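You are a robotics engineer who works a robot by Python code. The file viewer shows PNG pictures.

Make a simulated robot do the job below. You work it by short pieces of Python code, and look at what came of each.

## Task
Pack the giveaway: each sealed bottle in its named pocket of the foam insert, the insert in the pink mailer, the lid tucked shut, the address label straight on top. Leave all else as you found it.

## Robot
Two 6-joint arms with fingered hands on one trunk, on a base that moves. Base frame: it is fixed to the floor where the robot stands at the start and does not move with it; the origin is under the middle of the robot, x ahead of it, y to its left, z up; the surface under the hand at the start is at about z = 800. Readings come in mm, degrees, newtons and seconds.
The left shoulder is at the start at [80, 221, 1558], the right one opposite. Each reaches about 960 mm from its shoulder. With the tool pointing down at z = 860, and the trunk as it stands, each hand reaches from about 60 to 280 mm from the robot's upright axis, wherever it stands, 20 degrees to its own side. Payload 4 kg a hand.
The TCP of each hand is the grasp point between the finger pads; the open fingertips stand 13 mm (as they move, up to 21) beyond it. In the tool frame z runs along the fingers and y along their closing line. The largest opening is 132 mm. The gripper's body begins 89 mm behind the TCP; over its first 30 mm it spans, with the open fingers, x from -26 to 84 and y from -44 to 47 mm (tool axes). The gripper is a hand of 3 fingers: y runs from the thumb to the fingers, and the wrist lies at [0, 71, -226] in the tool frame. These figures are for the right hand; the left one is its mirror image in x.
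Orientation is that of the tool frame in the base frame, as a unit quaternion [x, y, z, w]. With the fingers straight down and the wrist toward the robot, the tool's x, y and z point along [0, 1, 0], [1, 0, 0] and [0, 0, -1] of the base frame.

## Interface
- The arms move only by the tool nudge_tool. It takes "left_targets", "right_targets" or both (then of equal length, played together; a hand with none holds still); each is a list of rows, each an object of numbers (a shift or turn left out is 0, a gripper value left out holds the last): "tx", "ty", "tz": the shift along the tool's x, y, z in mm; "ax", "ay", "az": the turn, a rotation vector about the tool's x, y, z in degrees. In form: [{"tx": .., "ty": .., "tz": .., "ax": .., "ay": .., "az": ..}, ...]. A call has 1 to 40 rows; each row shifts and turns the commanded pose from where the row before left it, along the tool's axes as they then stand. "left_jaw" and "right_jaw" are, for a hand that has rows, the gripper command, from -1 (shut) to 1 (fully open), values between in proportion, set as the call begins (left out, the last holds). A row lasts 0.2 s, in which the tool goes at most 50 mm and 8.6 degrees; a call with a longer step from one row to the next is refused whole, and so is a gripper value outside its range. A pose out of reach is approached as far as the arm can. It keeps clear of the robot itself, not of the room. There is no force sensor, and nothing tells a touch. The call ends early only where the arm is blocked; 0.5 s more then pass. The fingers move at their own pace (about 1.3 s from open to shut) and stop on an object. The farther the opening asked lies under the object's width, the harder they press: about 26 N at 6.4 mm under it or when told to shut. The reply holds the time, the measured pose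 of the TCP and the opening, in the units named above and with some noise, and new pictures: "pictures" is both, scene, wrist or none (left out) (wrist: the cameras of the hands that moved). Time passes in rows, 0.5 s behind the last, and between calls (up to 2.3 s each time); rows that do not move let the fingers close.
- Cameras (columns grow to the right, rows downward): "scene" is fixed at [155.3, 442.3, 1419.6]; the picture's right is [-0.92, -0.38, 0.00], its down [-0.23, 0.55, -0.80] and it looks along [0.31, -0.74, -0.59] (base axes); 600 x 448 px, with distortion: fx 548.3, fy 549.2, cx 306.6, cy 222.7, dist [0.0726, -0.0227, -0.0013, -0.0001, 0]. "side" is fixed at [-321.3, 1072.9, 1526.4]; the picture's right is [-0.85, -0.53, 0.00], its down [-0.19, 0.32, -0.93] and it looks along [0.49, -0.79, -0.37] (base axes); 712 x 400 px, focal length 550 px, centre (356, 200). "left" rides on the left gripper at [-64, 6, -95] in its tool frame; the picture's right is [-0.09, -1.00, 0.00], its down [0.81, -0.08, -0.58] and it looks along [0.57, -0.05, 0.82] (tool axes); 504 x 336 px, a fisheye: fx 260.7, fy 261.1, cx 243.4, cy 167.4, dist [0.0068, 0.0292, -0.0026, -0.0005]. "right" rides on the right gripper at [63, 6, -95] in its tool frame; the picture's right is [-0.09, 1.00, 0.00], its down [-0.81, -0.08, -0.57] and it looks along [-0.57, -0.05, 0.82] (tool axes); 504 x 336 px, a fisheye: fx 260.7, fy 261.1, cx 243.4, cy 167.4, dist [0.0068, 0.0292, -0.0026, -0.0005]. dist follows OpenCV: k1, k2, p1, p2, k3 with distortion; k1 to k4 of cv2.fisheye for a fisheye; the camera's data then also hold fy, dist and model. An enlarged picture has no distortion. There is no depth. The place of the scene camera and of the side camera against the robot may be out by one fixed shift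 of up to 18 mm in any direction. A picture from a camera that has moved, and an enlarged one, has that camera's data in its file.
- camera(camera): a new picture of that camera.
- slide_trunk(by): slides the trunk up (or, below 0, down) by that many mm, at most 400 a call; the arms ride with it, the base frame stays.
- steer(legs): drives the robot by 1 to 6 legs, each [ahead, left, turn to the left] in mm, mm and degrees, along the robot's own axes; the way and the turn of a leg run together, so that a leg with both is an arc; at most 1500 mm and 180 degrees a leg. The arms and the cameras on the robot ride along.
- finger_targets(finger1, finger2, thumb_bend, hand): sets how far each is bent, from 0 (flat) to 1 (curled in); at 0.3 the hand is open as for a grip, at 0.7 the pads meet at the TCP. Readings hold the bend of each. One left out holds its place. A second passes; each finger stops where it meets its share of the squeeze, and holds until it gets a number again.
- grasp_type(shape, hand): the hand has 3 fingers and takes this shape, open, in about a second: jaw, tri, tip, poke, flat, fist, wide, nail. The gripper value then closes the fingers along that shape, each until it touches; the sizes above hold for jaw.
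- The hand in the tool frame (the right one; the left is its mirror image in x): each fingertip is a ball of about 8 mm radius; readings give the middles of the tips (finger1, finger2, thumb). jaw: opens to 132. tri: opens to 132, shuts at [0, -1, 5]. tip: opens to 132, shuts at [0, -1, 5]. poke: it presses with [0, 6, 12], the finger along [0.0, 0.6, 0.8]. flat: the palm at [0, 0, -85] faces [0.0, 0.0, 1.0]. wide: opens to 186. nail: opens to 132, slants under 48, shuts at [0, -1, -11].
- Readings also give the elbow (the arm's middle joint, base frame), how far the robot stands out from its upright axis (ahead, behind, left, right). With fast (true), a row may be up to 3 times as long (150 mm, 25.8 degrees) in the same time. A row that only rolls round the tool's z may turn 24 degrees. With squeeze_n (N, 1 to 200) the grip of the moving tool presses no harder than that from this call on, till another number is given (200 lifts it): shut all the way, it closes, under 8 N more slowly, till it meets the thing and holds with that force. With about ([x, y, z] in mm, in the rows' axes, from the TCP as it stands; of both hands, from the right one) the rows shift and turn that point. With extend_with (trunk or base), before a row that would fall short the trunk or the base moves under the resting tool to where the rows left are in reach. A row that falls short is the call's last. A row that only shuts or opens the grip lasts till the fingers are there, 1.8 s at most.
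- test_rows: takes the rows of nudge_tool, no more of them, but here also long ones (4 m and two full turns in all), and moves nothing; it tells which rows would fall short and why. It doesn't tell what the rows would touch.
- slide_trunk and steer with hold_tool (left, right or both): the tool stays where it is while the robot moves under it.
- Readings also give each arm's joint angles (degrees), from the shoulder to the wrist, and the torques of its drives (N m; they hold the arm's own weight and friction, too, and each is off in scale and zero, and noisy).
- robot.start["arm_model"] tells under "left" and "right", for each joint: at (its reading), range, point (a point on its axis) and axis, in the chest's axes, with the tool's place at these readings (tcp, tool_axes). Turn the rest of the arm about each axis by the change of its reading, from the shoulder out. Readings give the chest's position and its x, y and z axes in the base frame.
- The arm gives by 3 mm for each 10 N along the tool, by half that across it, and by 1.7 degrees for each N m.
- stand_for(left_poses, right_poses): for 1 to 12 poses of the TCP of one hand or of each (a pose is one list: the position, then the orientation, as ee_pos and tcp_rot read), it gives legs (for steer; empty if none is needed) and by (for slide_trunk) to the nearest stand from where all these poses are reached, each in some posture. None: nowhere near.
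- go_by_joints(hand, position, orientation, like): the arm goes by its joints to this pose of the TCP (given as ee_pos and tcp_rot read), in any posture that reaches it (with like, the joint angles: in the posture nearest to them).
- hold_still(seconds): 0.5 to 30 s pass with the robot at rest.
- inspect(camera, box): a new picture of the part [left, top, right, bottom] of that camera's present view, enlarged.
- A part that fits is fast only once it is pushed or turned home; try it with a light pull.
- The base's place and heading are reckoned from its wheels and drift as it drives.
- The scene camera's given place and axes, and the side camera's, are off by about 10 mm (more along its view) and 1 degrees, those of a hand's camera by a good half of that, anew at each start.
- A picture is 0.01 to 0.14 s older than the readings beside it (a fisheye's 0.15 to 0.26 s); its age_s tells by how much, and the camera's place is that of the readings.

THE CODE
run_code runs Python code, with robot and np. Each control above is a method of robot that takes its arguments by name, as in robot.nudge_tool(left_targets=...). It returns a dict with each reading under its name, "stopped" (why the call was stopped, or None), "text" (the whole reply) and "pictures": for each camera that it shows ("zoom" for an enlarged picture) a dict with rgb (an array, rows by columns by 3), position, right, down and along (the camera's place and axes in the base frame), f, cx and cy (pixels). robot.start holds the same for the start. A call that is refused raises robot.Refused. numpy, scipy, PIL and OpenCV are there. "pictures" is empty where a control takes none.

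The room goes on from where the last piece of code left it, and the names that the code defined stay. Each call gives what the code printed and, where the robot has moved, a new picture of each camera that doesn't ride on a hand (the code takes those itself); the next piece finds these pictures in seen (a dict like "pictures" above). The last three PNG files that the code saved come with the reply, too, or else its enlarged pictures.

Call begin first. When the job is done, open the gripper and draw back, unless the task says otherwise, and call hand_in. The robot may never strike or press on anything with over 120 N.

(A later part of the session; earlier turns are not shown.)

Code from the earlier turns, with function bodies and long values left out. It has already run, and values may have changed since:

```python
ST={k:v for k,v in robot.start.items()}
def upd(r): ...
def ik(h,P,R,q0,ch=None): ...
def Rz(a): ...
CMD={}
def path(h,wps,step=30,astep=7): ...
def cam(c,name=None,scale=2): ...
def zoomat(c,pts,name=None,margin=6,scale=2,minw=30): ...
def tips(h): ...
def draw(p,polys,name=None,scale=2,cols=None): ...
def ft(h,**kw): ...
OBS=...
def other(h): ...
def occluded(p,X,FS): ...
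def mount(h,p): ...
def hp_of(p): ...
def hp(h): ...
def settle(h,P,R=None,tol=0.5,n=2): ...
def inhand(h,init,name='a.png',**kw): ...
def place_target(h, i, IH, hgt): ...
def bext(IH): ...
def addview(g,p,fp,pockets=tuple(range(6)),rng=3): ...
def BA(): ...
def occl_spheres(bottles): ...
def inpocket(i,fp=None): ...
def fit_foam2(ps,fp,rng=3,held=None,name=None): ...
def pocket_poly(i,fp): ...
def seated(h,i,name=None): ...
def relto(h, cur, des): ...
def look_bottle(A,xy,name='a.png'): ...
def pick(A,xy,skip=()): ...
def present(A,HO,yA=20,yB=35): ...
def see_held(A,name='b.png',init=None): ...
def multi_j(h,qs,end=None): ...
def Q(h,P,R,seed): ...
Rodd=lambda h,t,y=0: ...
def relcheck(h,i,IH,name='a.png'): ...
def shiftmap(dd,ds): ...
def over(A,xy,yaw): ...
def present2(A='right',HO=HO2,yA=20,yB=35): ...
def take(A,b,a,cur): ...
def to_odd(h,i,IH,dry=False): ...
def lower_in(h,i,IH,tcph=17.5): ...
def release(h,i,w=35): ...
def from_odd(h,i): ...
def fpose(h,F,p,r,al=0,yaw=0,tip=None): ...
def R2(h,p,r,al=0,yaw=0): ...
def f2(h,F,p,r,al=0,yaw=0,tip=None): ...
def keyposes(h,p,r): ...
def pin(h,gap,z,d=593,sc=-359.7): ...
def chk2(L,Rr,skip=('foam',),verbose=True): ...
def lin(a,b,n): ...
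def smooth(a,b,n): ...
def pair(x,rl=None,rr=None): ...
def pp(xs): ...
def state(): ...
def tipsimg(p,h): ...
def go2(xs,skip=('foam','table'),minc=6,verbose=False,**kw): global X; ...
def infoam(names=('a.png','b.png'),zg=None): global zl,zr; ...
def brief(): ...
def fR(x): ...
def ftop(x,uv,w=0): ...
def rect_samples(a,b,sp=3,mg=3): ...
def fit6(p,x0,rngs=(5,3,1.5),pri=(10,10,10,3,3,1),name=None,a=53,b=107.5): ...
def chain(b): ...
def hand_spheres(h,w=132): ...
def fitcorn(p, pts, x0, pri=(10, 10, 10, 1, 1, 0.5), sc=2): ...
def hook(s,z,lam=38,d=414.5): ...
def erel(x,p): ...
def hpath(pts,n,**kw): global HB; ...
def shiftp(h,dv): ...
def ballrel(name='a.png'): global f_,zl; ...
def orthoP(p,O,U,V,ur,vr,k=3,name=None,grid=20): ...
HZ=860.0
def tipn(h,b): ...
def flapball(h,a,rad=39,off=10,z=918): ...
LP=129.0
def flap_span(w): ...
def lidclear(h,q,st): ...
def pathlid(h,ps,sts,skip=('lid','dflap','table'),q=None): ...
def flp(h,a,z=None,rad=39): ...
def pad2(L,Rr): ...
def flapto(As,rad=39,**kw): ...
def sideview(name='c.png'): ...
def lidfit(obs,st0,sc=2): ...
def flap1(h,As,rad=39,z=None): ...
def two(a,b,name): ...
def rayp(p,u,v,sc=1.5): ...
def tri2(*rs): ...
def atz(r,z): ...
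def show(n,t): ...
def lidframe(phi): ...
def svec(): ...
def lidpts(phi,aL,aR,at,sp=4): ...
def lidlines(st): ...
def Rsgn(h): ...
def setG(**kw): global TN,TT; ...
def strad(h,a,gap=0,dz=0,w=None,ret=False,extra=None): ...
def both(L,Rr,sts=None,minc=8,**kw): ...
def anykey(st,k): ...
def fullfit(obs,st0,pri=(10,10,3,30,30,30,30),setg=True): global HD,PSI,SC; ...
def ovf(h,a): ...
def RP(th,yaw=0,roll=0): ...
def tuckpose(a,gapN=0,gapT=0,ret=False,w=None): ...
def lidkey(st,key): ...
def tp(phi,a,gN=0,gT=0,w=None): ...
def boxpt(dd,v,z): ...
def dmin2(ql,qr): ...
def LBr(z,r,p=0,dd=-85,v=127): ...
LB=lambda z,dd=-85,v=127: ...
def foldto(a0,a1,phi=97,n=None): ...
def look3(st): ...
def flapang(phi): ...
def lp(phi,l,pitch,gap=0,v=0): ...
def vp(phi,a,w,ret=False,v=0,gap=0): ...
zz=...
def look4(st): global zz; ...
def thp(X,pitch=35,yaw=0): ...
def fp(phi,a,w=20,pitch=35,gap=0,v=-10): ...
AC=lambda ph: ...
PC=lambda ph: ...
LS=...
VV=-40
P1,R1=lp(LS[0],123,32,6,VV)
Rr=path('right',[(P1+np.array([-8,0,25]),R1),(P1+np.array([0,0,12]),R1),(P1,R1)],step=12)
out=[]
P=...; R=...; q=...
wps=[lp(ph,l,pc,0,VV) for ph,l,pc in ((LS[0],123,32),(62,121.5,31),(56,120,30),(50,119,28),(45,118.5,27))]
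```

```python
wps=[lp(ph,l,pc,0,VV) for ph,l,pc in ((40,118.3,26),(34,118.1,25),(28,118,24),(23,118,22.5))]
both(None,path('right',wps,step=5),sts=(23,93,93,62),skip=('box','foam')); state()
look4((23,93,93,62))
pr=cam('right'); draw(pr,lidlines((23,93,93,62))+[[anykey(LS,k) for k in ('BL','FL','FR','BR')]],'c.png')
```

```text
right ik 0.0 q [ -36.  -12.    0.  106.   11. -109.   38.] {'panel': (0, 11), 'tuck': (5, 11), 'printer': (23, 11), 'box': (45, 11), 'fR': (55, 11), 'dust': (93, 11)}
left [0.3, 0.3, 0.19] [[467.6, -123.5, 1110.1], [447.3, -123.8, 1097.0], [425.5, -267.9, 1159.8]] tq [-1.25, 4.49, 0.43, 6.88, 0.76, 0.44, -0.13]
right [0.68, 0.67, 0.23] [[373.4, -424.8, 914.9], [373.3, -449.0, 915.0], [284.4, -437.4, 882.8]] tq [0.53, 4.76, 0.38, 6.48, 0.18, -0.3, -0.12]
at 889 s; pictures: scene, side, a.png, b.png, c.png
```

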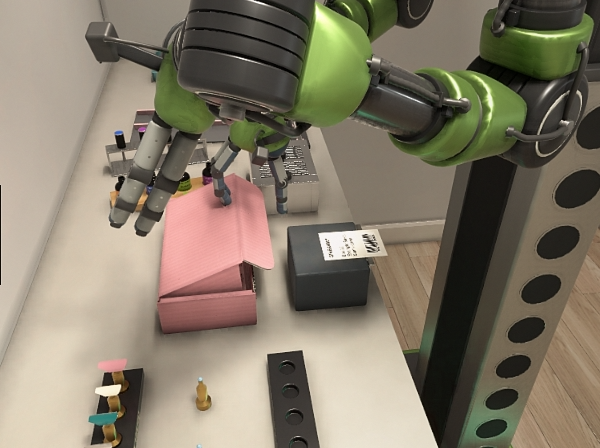

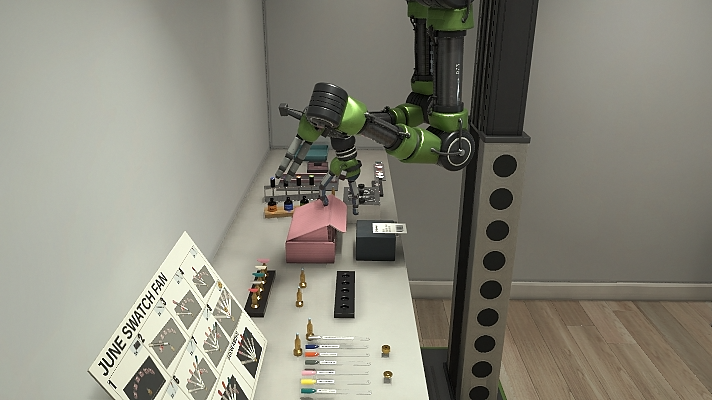

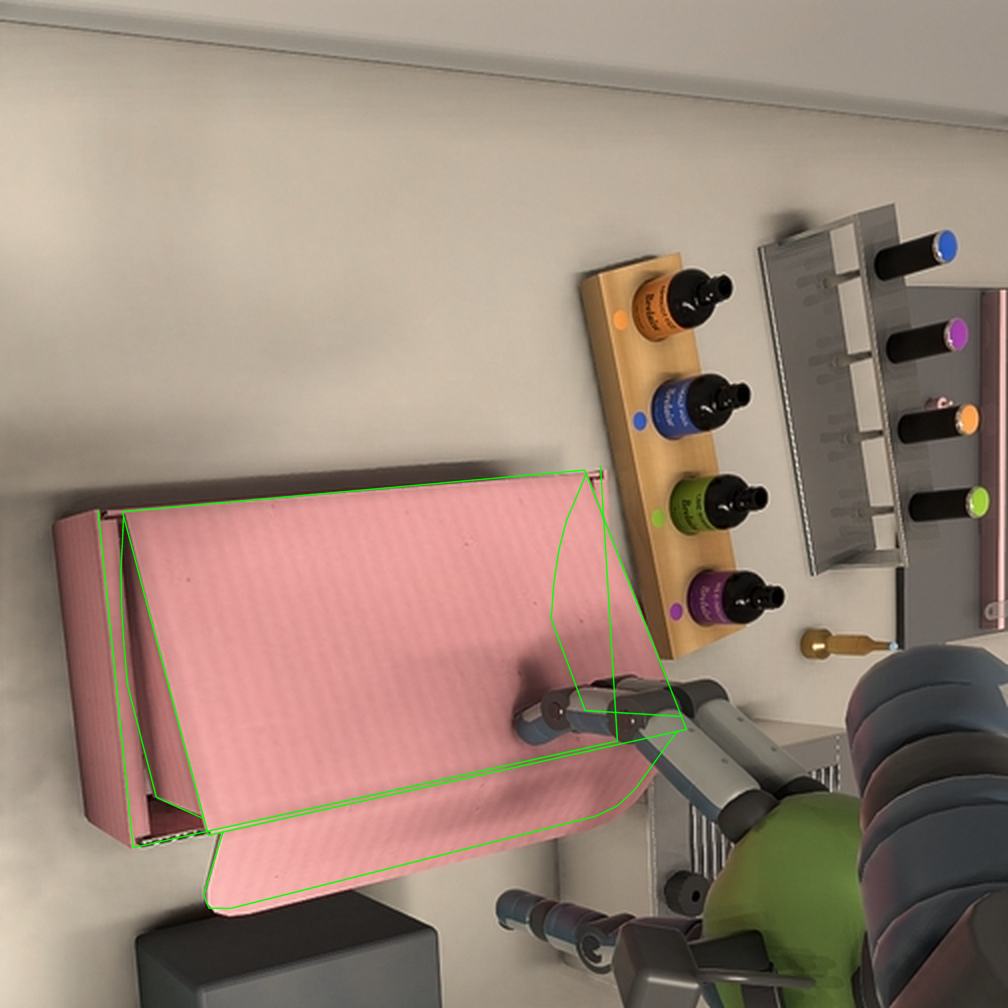

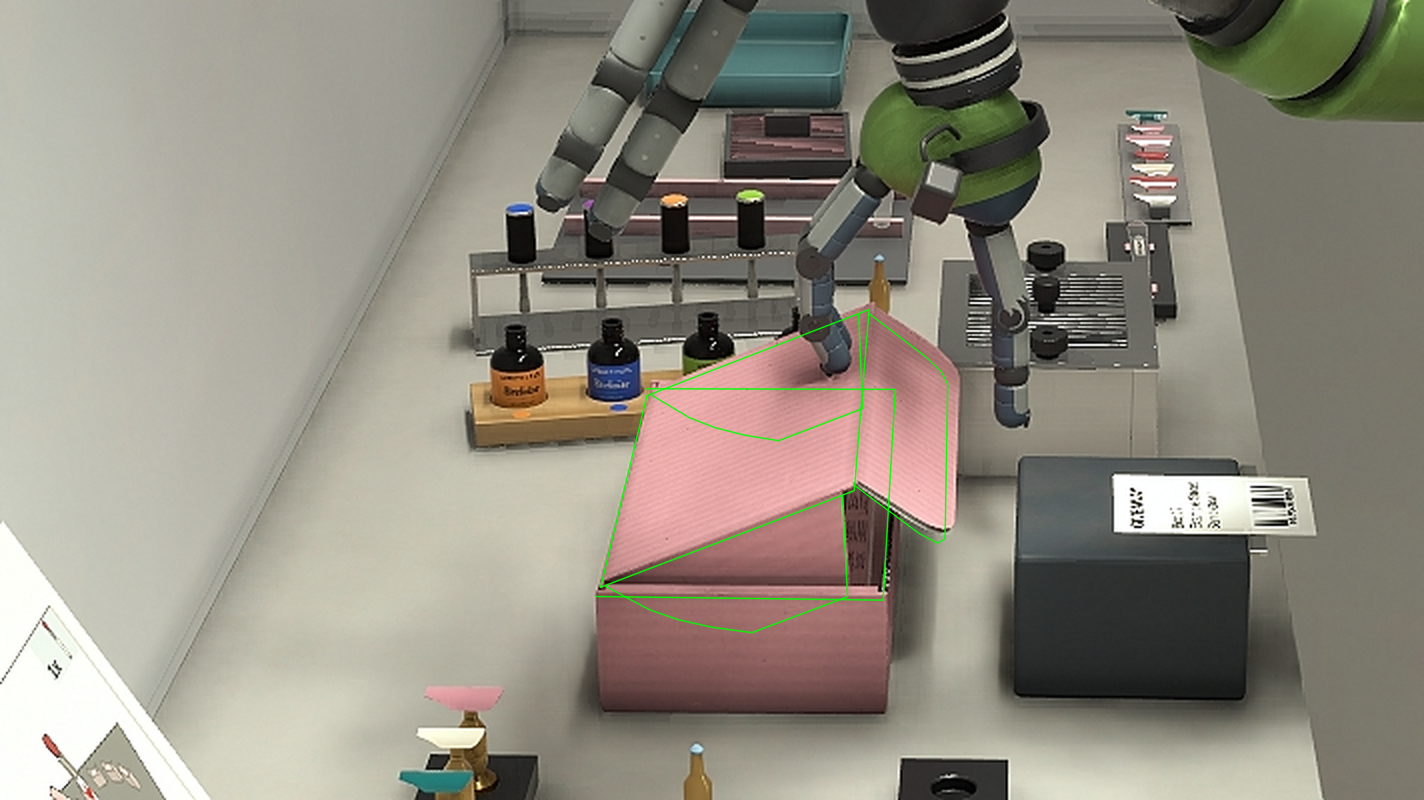

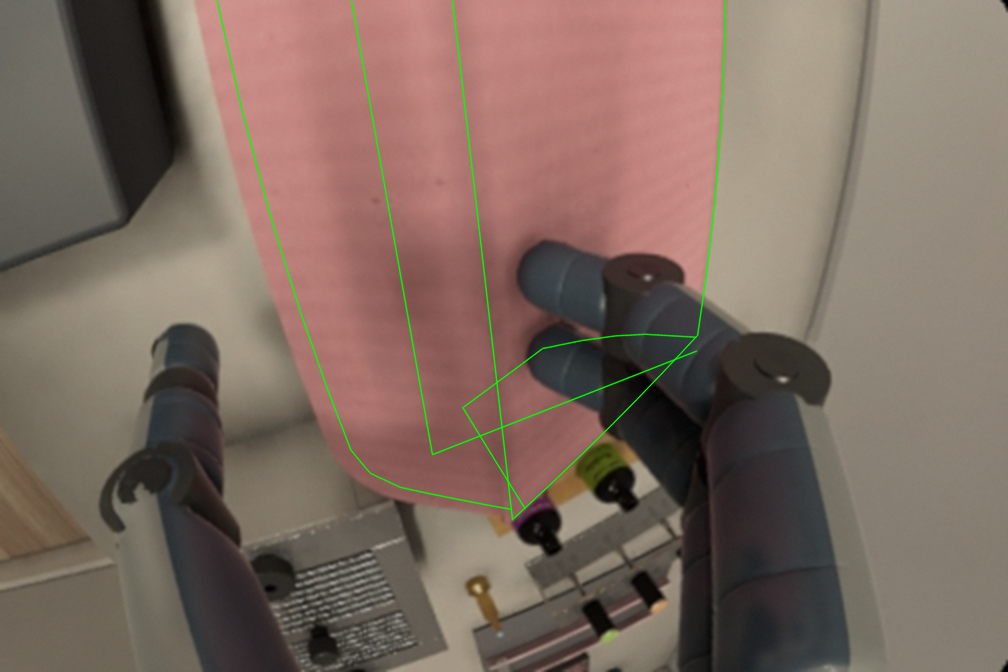

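```python
HD,SC,PSI=476.5,-396.3,0.2
LS=(23,93,93,59)
ft('left',finger1=0.4,finger2=0.4,thumb_bend=0.5)
def BR(gap,z=845,v=-35,r=38,p=-6):
    R=R2('left',p,r,0,PSI); return boxpt(1.4+8+gap,v,z)-R@np.array([12,57.5,5]),R
Pb,Rb=BR(8)
L=path('left',[(np.array([470,-260,1080.]),R2('left',20,24)),(np.array([505,-400,1000.]),R2('left',5,30)),(Pb+np.array([8,0,45]),Rb),(Pb,Rb)],step=22)
both(L,None,sts=LS,skip=('box','foam'),dry=True)
```

```text
{'finger1': 0.4, 'finger2': 0.4, 'thumb_bend': 0.5} [0.4, 0.4, 0.5] [[-12.0, 58.2, 4.8], [12.7, 57.9, 5.4], [0.2, -43.5, 4.3]]
left ik 0.0 q [-14.  16.   0.  50.  84. -74.  75.] {'box': (-1, 20), 'panel': (7, 20), 'fR': (48, 20), 'wall': (76, 17), 'openb2': (85, 20), 'wood': (96, 20)}
dry ok 76 83
at 891 s; pictures: scene, side
```

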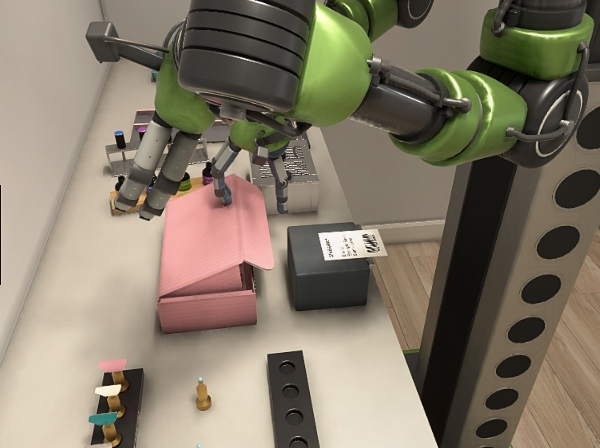

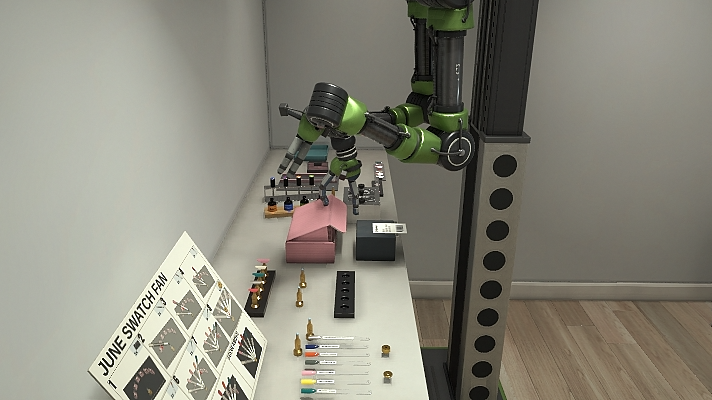

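```python
both(L,None,skip=('box','foam'))
both(path('left',[BR(1)],step=3),None,skip=('box','foam'))
ft('right',thumb_bend=0.44); state()
def look5(st):
    B=[[anykey(st,k) for k in ('BL','FL','FR','BR','BL')]]
    p=cam('left'); draw(p,lidlines(st)+B,'a.png')
    zs=zoomat('side',[[300,-250,800],[520,-250,800],[300,-520,930],[520,-520,930]]); draw(zs,lidlines(st)+B,'b.png')
    pr=cam('right'); draw(pr,lidlines(st)+B,'c.png'); return p,zs,pr
pl,zs,pr=look5(LS)
```

```text
{'thumb_bend': 0.44} [0.69, 0.68, 0.44] [[12.3, 10.6, 2.6], [-12.0, 12.5, 4.9], [0.4, -51.9, 4.1]]
left [0.4, 0.4, 0.5] [[511.3, -431.0, 842.3], [486.7, -431.6, 844.7], [505.4, -510.2, 905.3]] tq [-1.13, 12.36, 0.16, 6.41, 0.82, -0.26, -0.02]
right [0.69, 0.68, 0.44] [[370.9, -425.0, 916.3], [373.7, -449.3, 914.8], [313.9, -437.2, 890.9]] tq [0.65, 5.52, 0.35, 7.22, -0.06, 0.04, -0.14]
at 901 s; pictures: scene, side, a.png, b.png, c.png
```

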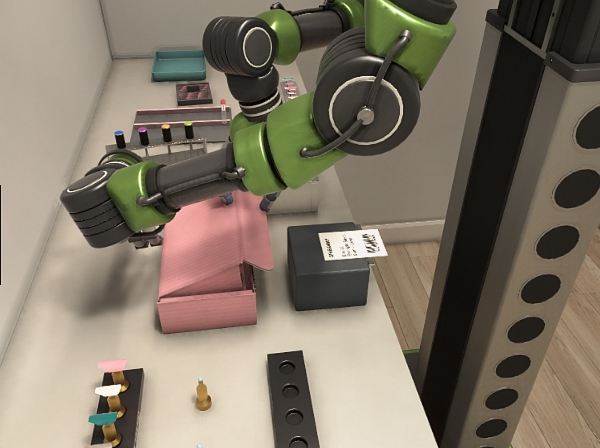

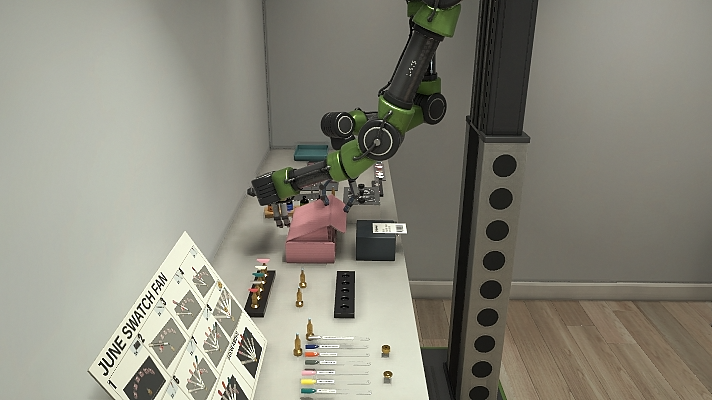

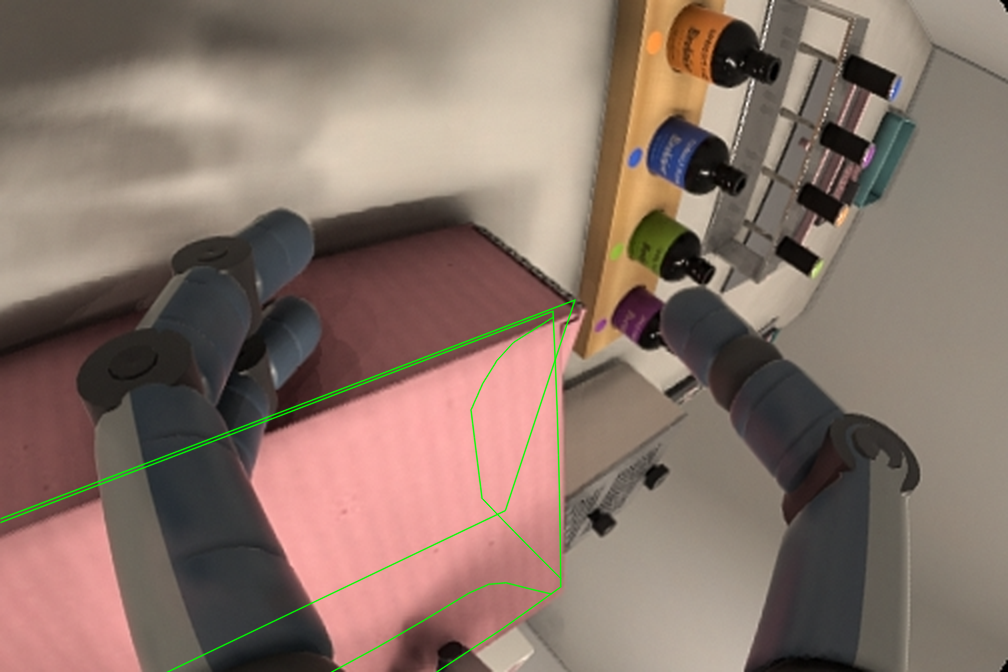

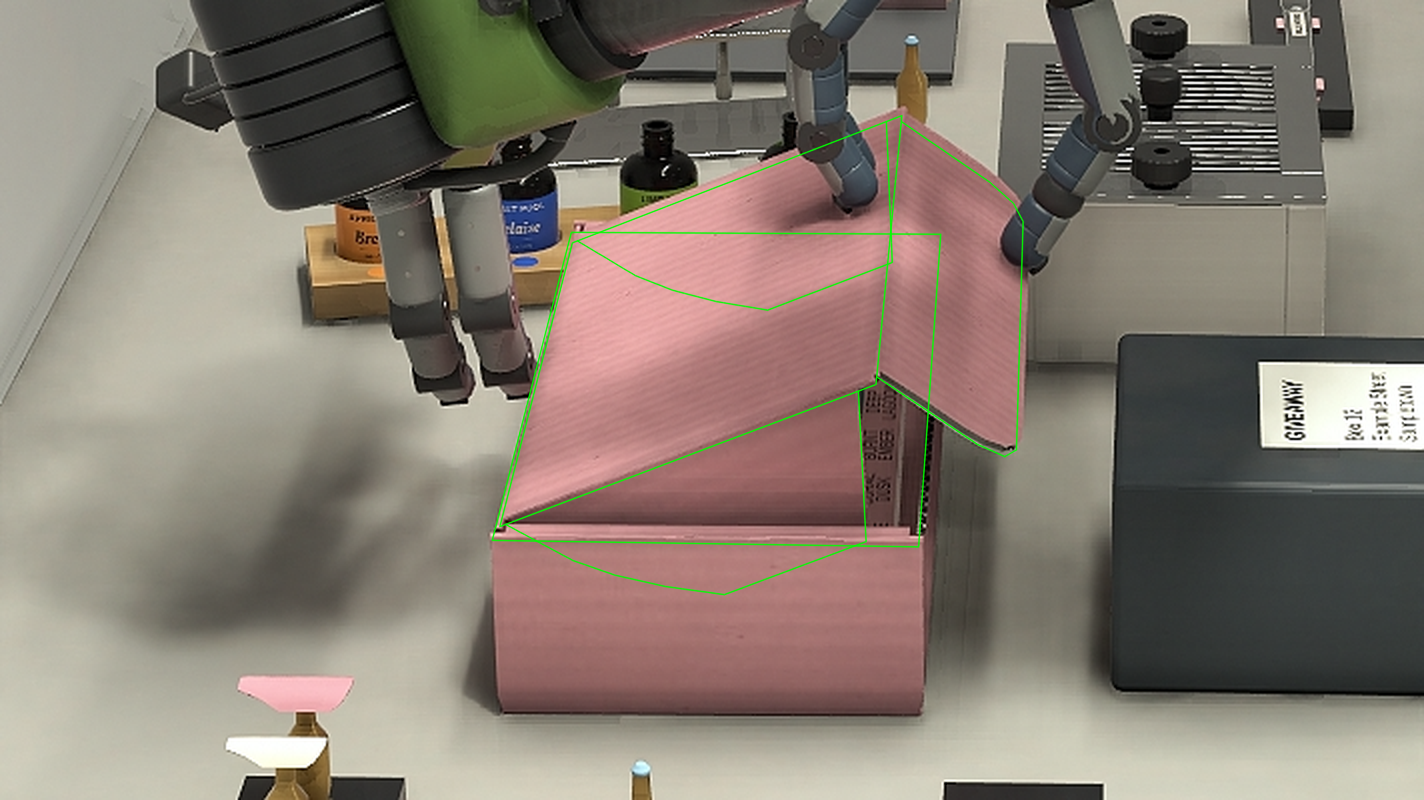

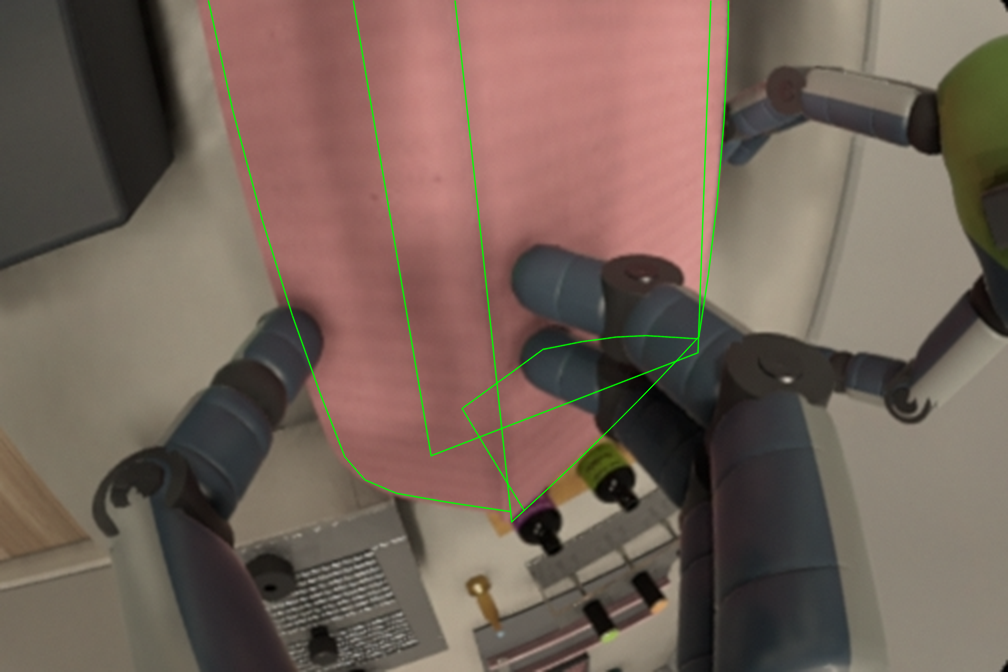

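```python
HD=476.0
ft('right',thumb_bend=0.5)
def vstate():
    t=tips('right'); O=np.array([HD,SC,HZ]); F=Rz(-PSI)@(t[:2].mean(0)-O); r=np.hypot(F[0],F[2])
    phi=np.degrees(np.arctan2(F[2],-F[0])-np.arcsin(9.5/r)); O,e,n=lidframe(phi); v=t[2]-O-e*LP; x,y=v@e,-(v@n); r2=np.hypot(x,y)
    a=np.degrees(np.arctan2(y,x)+np.arcsin(9.5/r2)); tip=lidkey((phi,93,93,a),'tedgeL')-svec()*95.7-O
    print('phi %.1f l %.1f a %.1f w %.1f tip dd %.1f z %.1f'%(phi,np.sqrt(r*r-90),a,np.sqrt(r2*r2-90),tip[0],tip[2]+HZ)); return (phi,93,93,a)
vstate()
for x in ((23,63,41),(25,75,39),(26.5,90,37),(27.5,104,35),(27.5,112,35),(21,112,30)): print(x,vp(*x,ret=True))
wps=[vp(23.5,66,40,v=VV),vp(25,75,39,v=VV),vp(26.5,90,37,v=VV)]
both(None,path('right',wps,step=3),skip=('box','foam')); state(); st=vstate()
pl,zs,pr=look5(st)
```

```text
{'thumb_bend': 0.5} [0.68, 0.68, 0.49] [[11.9, 11.7, 5.0], [-11.5, 11.6, 5.7], [0.1, -44.2, 5.0]]
phi 23.1 l 116.0 a 62.8 w 38.9 tip dd -160.2 z 876.3
(23, 63, 41) (np.float64(123.0), np.float64(29.7))
(25, 75, 39) (np.float64(119.4), np.float64(33.2))
(26.5, 90, 37) (np.float64(112.6), np.float64(35.5))
(27.5, 104, 35) (np.float64(102.6), np.float64(32.9))
(27.5, 112, 35) (np.float64(97.1), np.float64(32.3))
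(21, 112, 30) (np.float64(92.5), np.float64(30.3))
left [0.4, 0.4, 0.5] [[511.5, -430.9, 842.2], [487.4, -432.1, 844.8], [505.5, -510.1, 905.2]] tq [-1.54, 12.22, 0.03, 6.71, 0.94, -0.38, 0.07]
right [0.68, 0.68, 0.49] [[378.7, -426.0, 920.3], [380.3, -449.4, 919.9], [335.6, -438.1, 891.5]] tq [1.31, 4.7, 0.58, 7.37, -0.58, 0.65, -0.14]
phi 27.1 l 113.4 a 88.4 w 36.2 tip dd -140.8 z 871.4
at 905 s; pictures: scene, side, a.png, b.png, c.png
```

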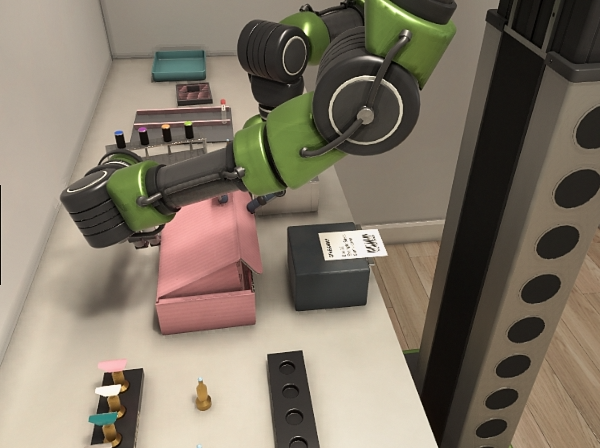

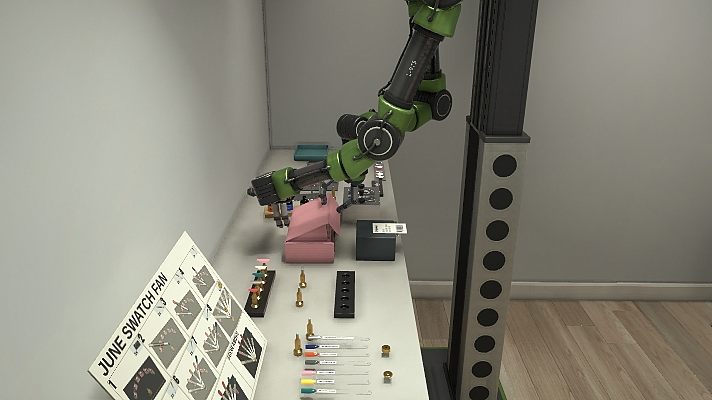

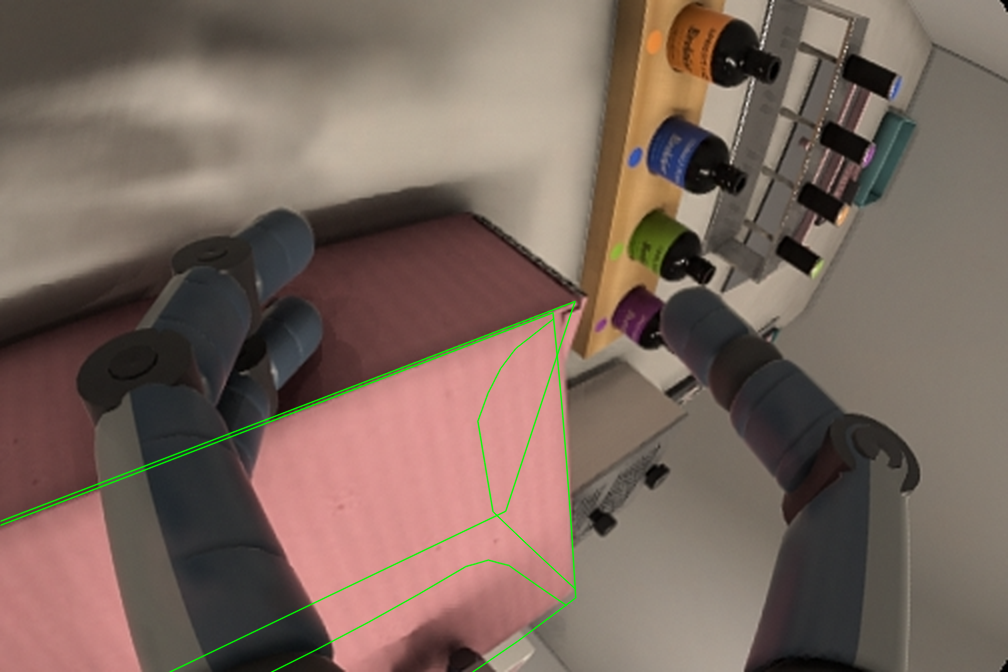

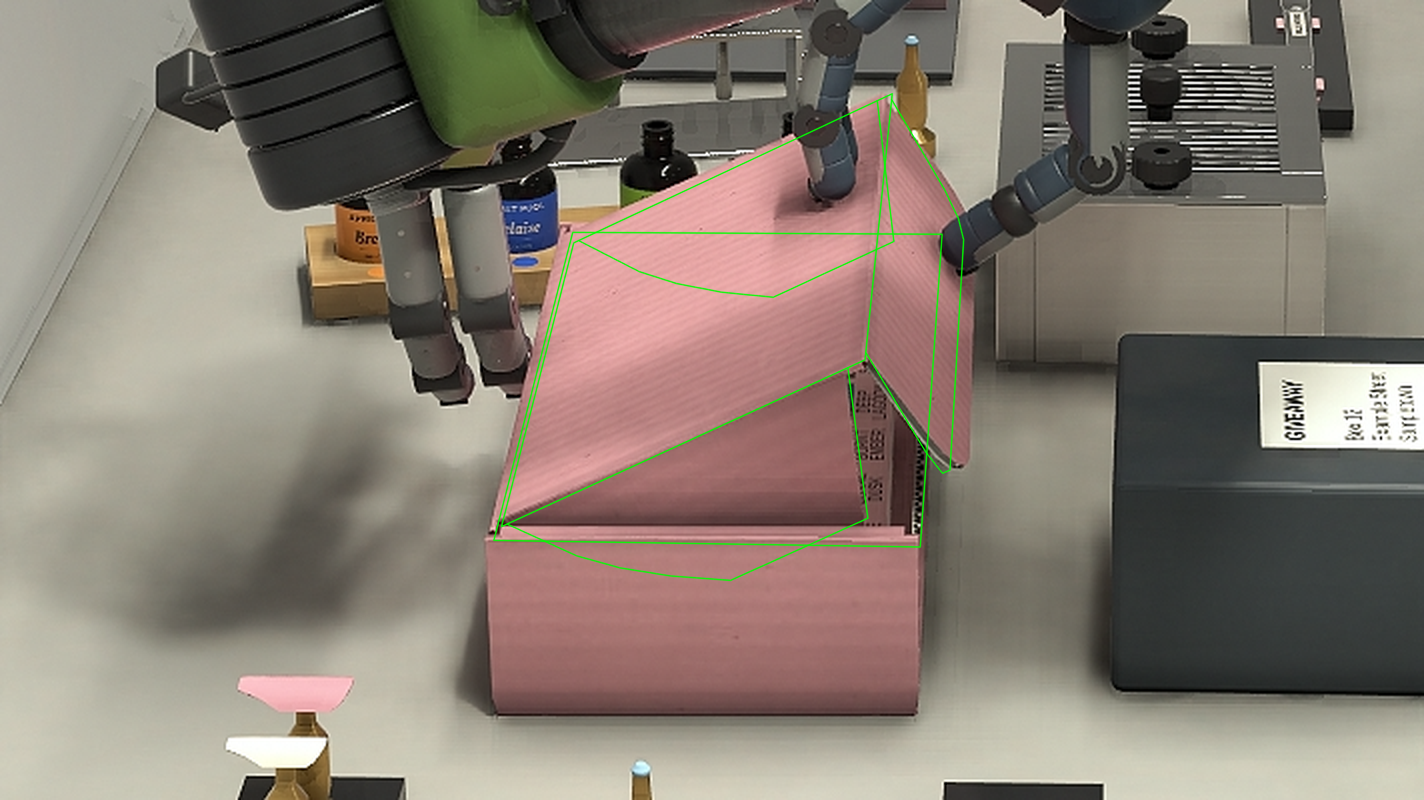

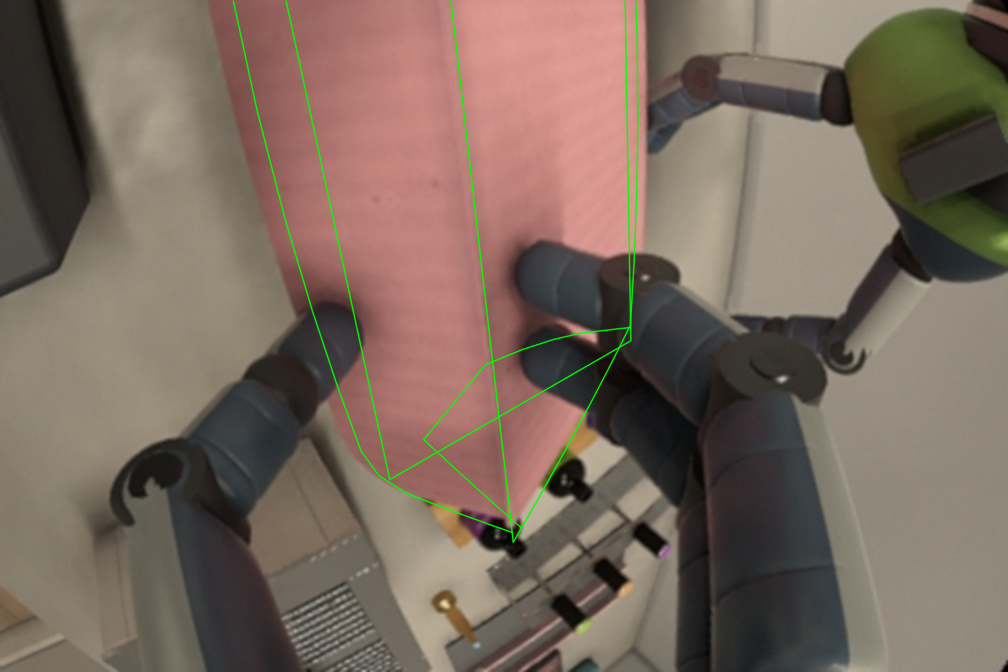

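```python
HD=478.0
wps=[vp(27,95,36,v=VV),vp(27.5,106,35,v=VV)]
both(None,path('right',wps,step=3),skip=('box','foam')); state(); st=vstate()
pl,zs,pr=look5(st)
z2=zoomat('side',[[320,-270,850],[390,-270,850],[320,-330,925],[390,-330,925]],'a.png',margin=4)
```

```text
left [0.4, 0.4, 0.5] [[511.9, -430.6, 842.5], [488.1, -433.1, 844.3], [505.9, -510.0, 905.2]] tq [-2.54, 10.85, 0.37, 5.7, 0.92, -0.7, 0.34]
right [0.68, 0.68, 0.48] [[391.3, -424.8, 917.5], [391.0, -450.0, 915.8], [344.0, -438.2, 892.9]] tq [1.7, 5.77, 0.13, 7.81, -0.89, 0.96, -0.07]
phi 27.8 l 103.4 a 97.9 w 32.6 tip dd -132.5 z 869.5
at 907 s; pictures: scene, side, b.png, c.png, a.png
```

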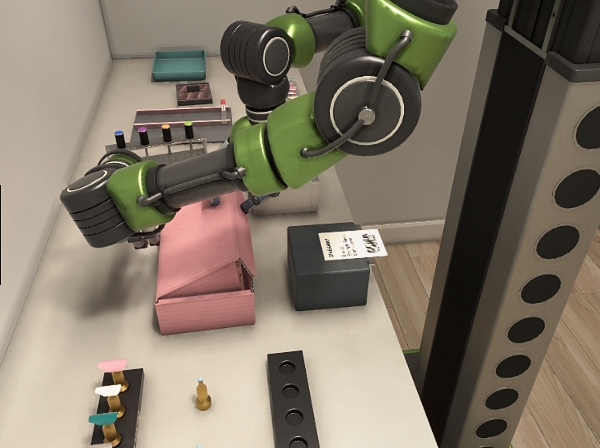

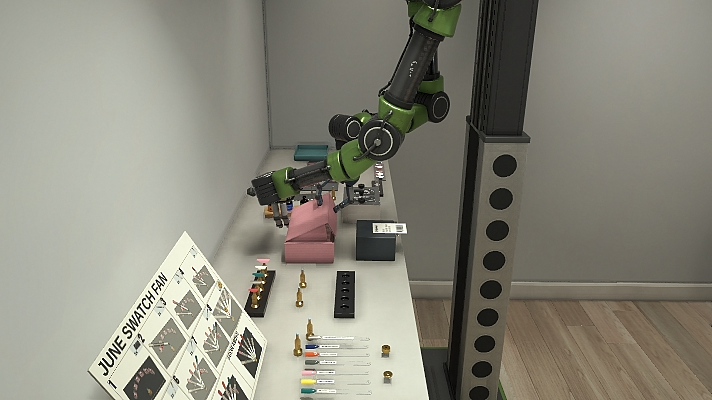

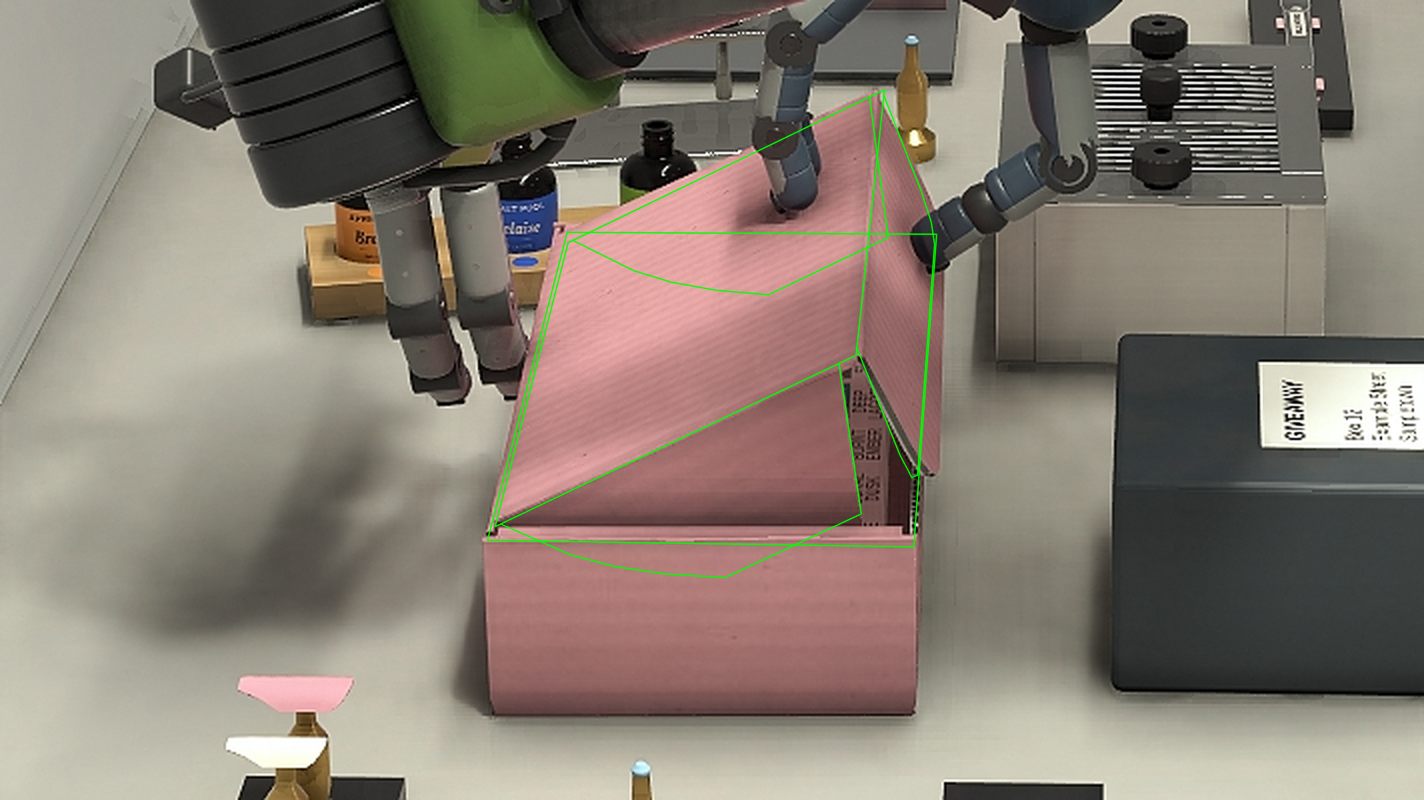

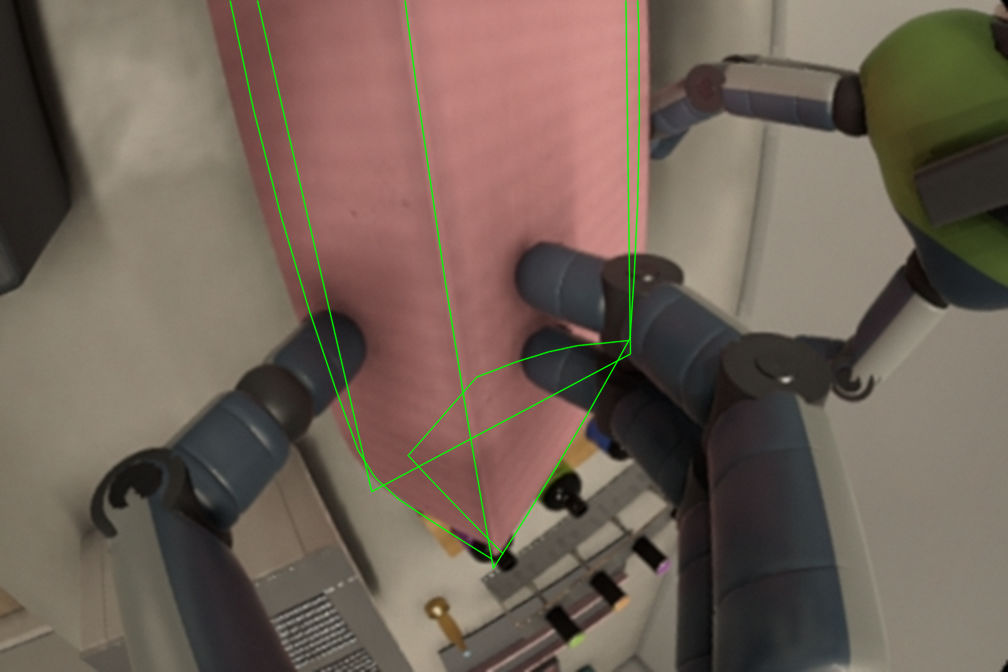

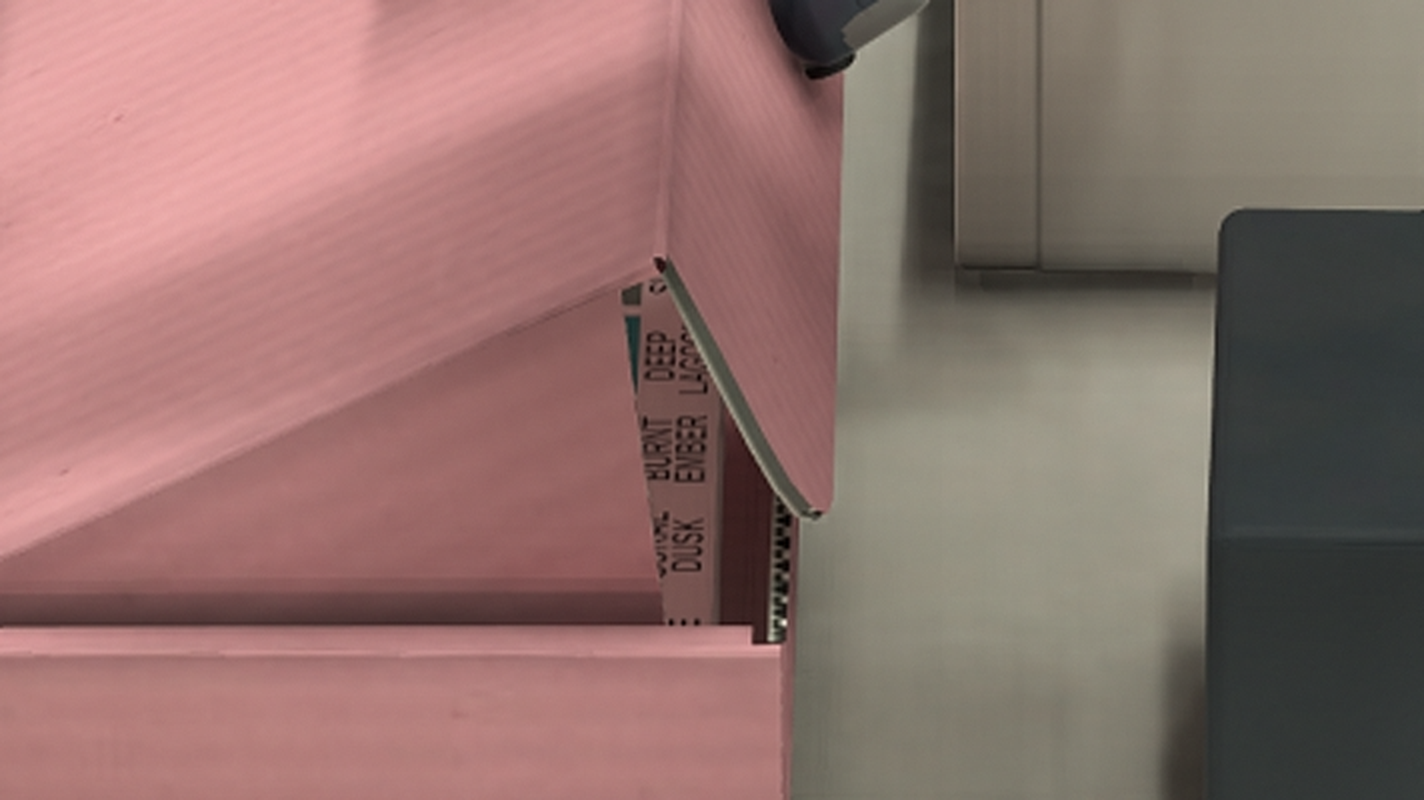

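```python
O,e,n=lidframe(27.5); P,R=CMD['right']
both(None,path('right',[(P-e*8.5,R)],step=2),skip=('box','foam')); state(); HD=479.3; st=vstate()
pl,zs,pr=look5(st)
z2=zoomat('side',[[320,-270,850],[390,-270,850],[320,-330,925],[390,-330,925]],'a.png',margin=4)
```

```text
left [0.4, 0.39, 0.5] [[512.6, -429.7, 842.1], [488.6, -431.1, 841.9], [506.1, -509.3, 904.6]] tq [-3.61, 8.72, -0.22, 5.12, 0.98, -0.97, 0.58]
right [0.68, 0.67, 0.48] [[399.7, -424.7, 912.3], [399.6, -448.6, 911.7], [351.5, -437.3, 888.3]] tq [1.66, 6.16, 0.19, 7.86, -0.78, 1.06, -0.19]
phi 27.4 l 94.8 a 110.4 w 32.4 tip dd -121.1 z 865.7
at 909 s; pictures: scene, side, b.png, c.png, a.png
```

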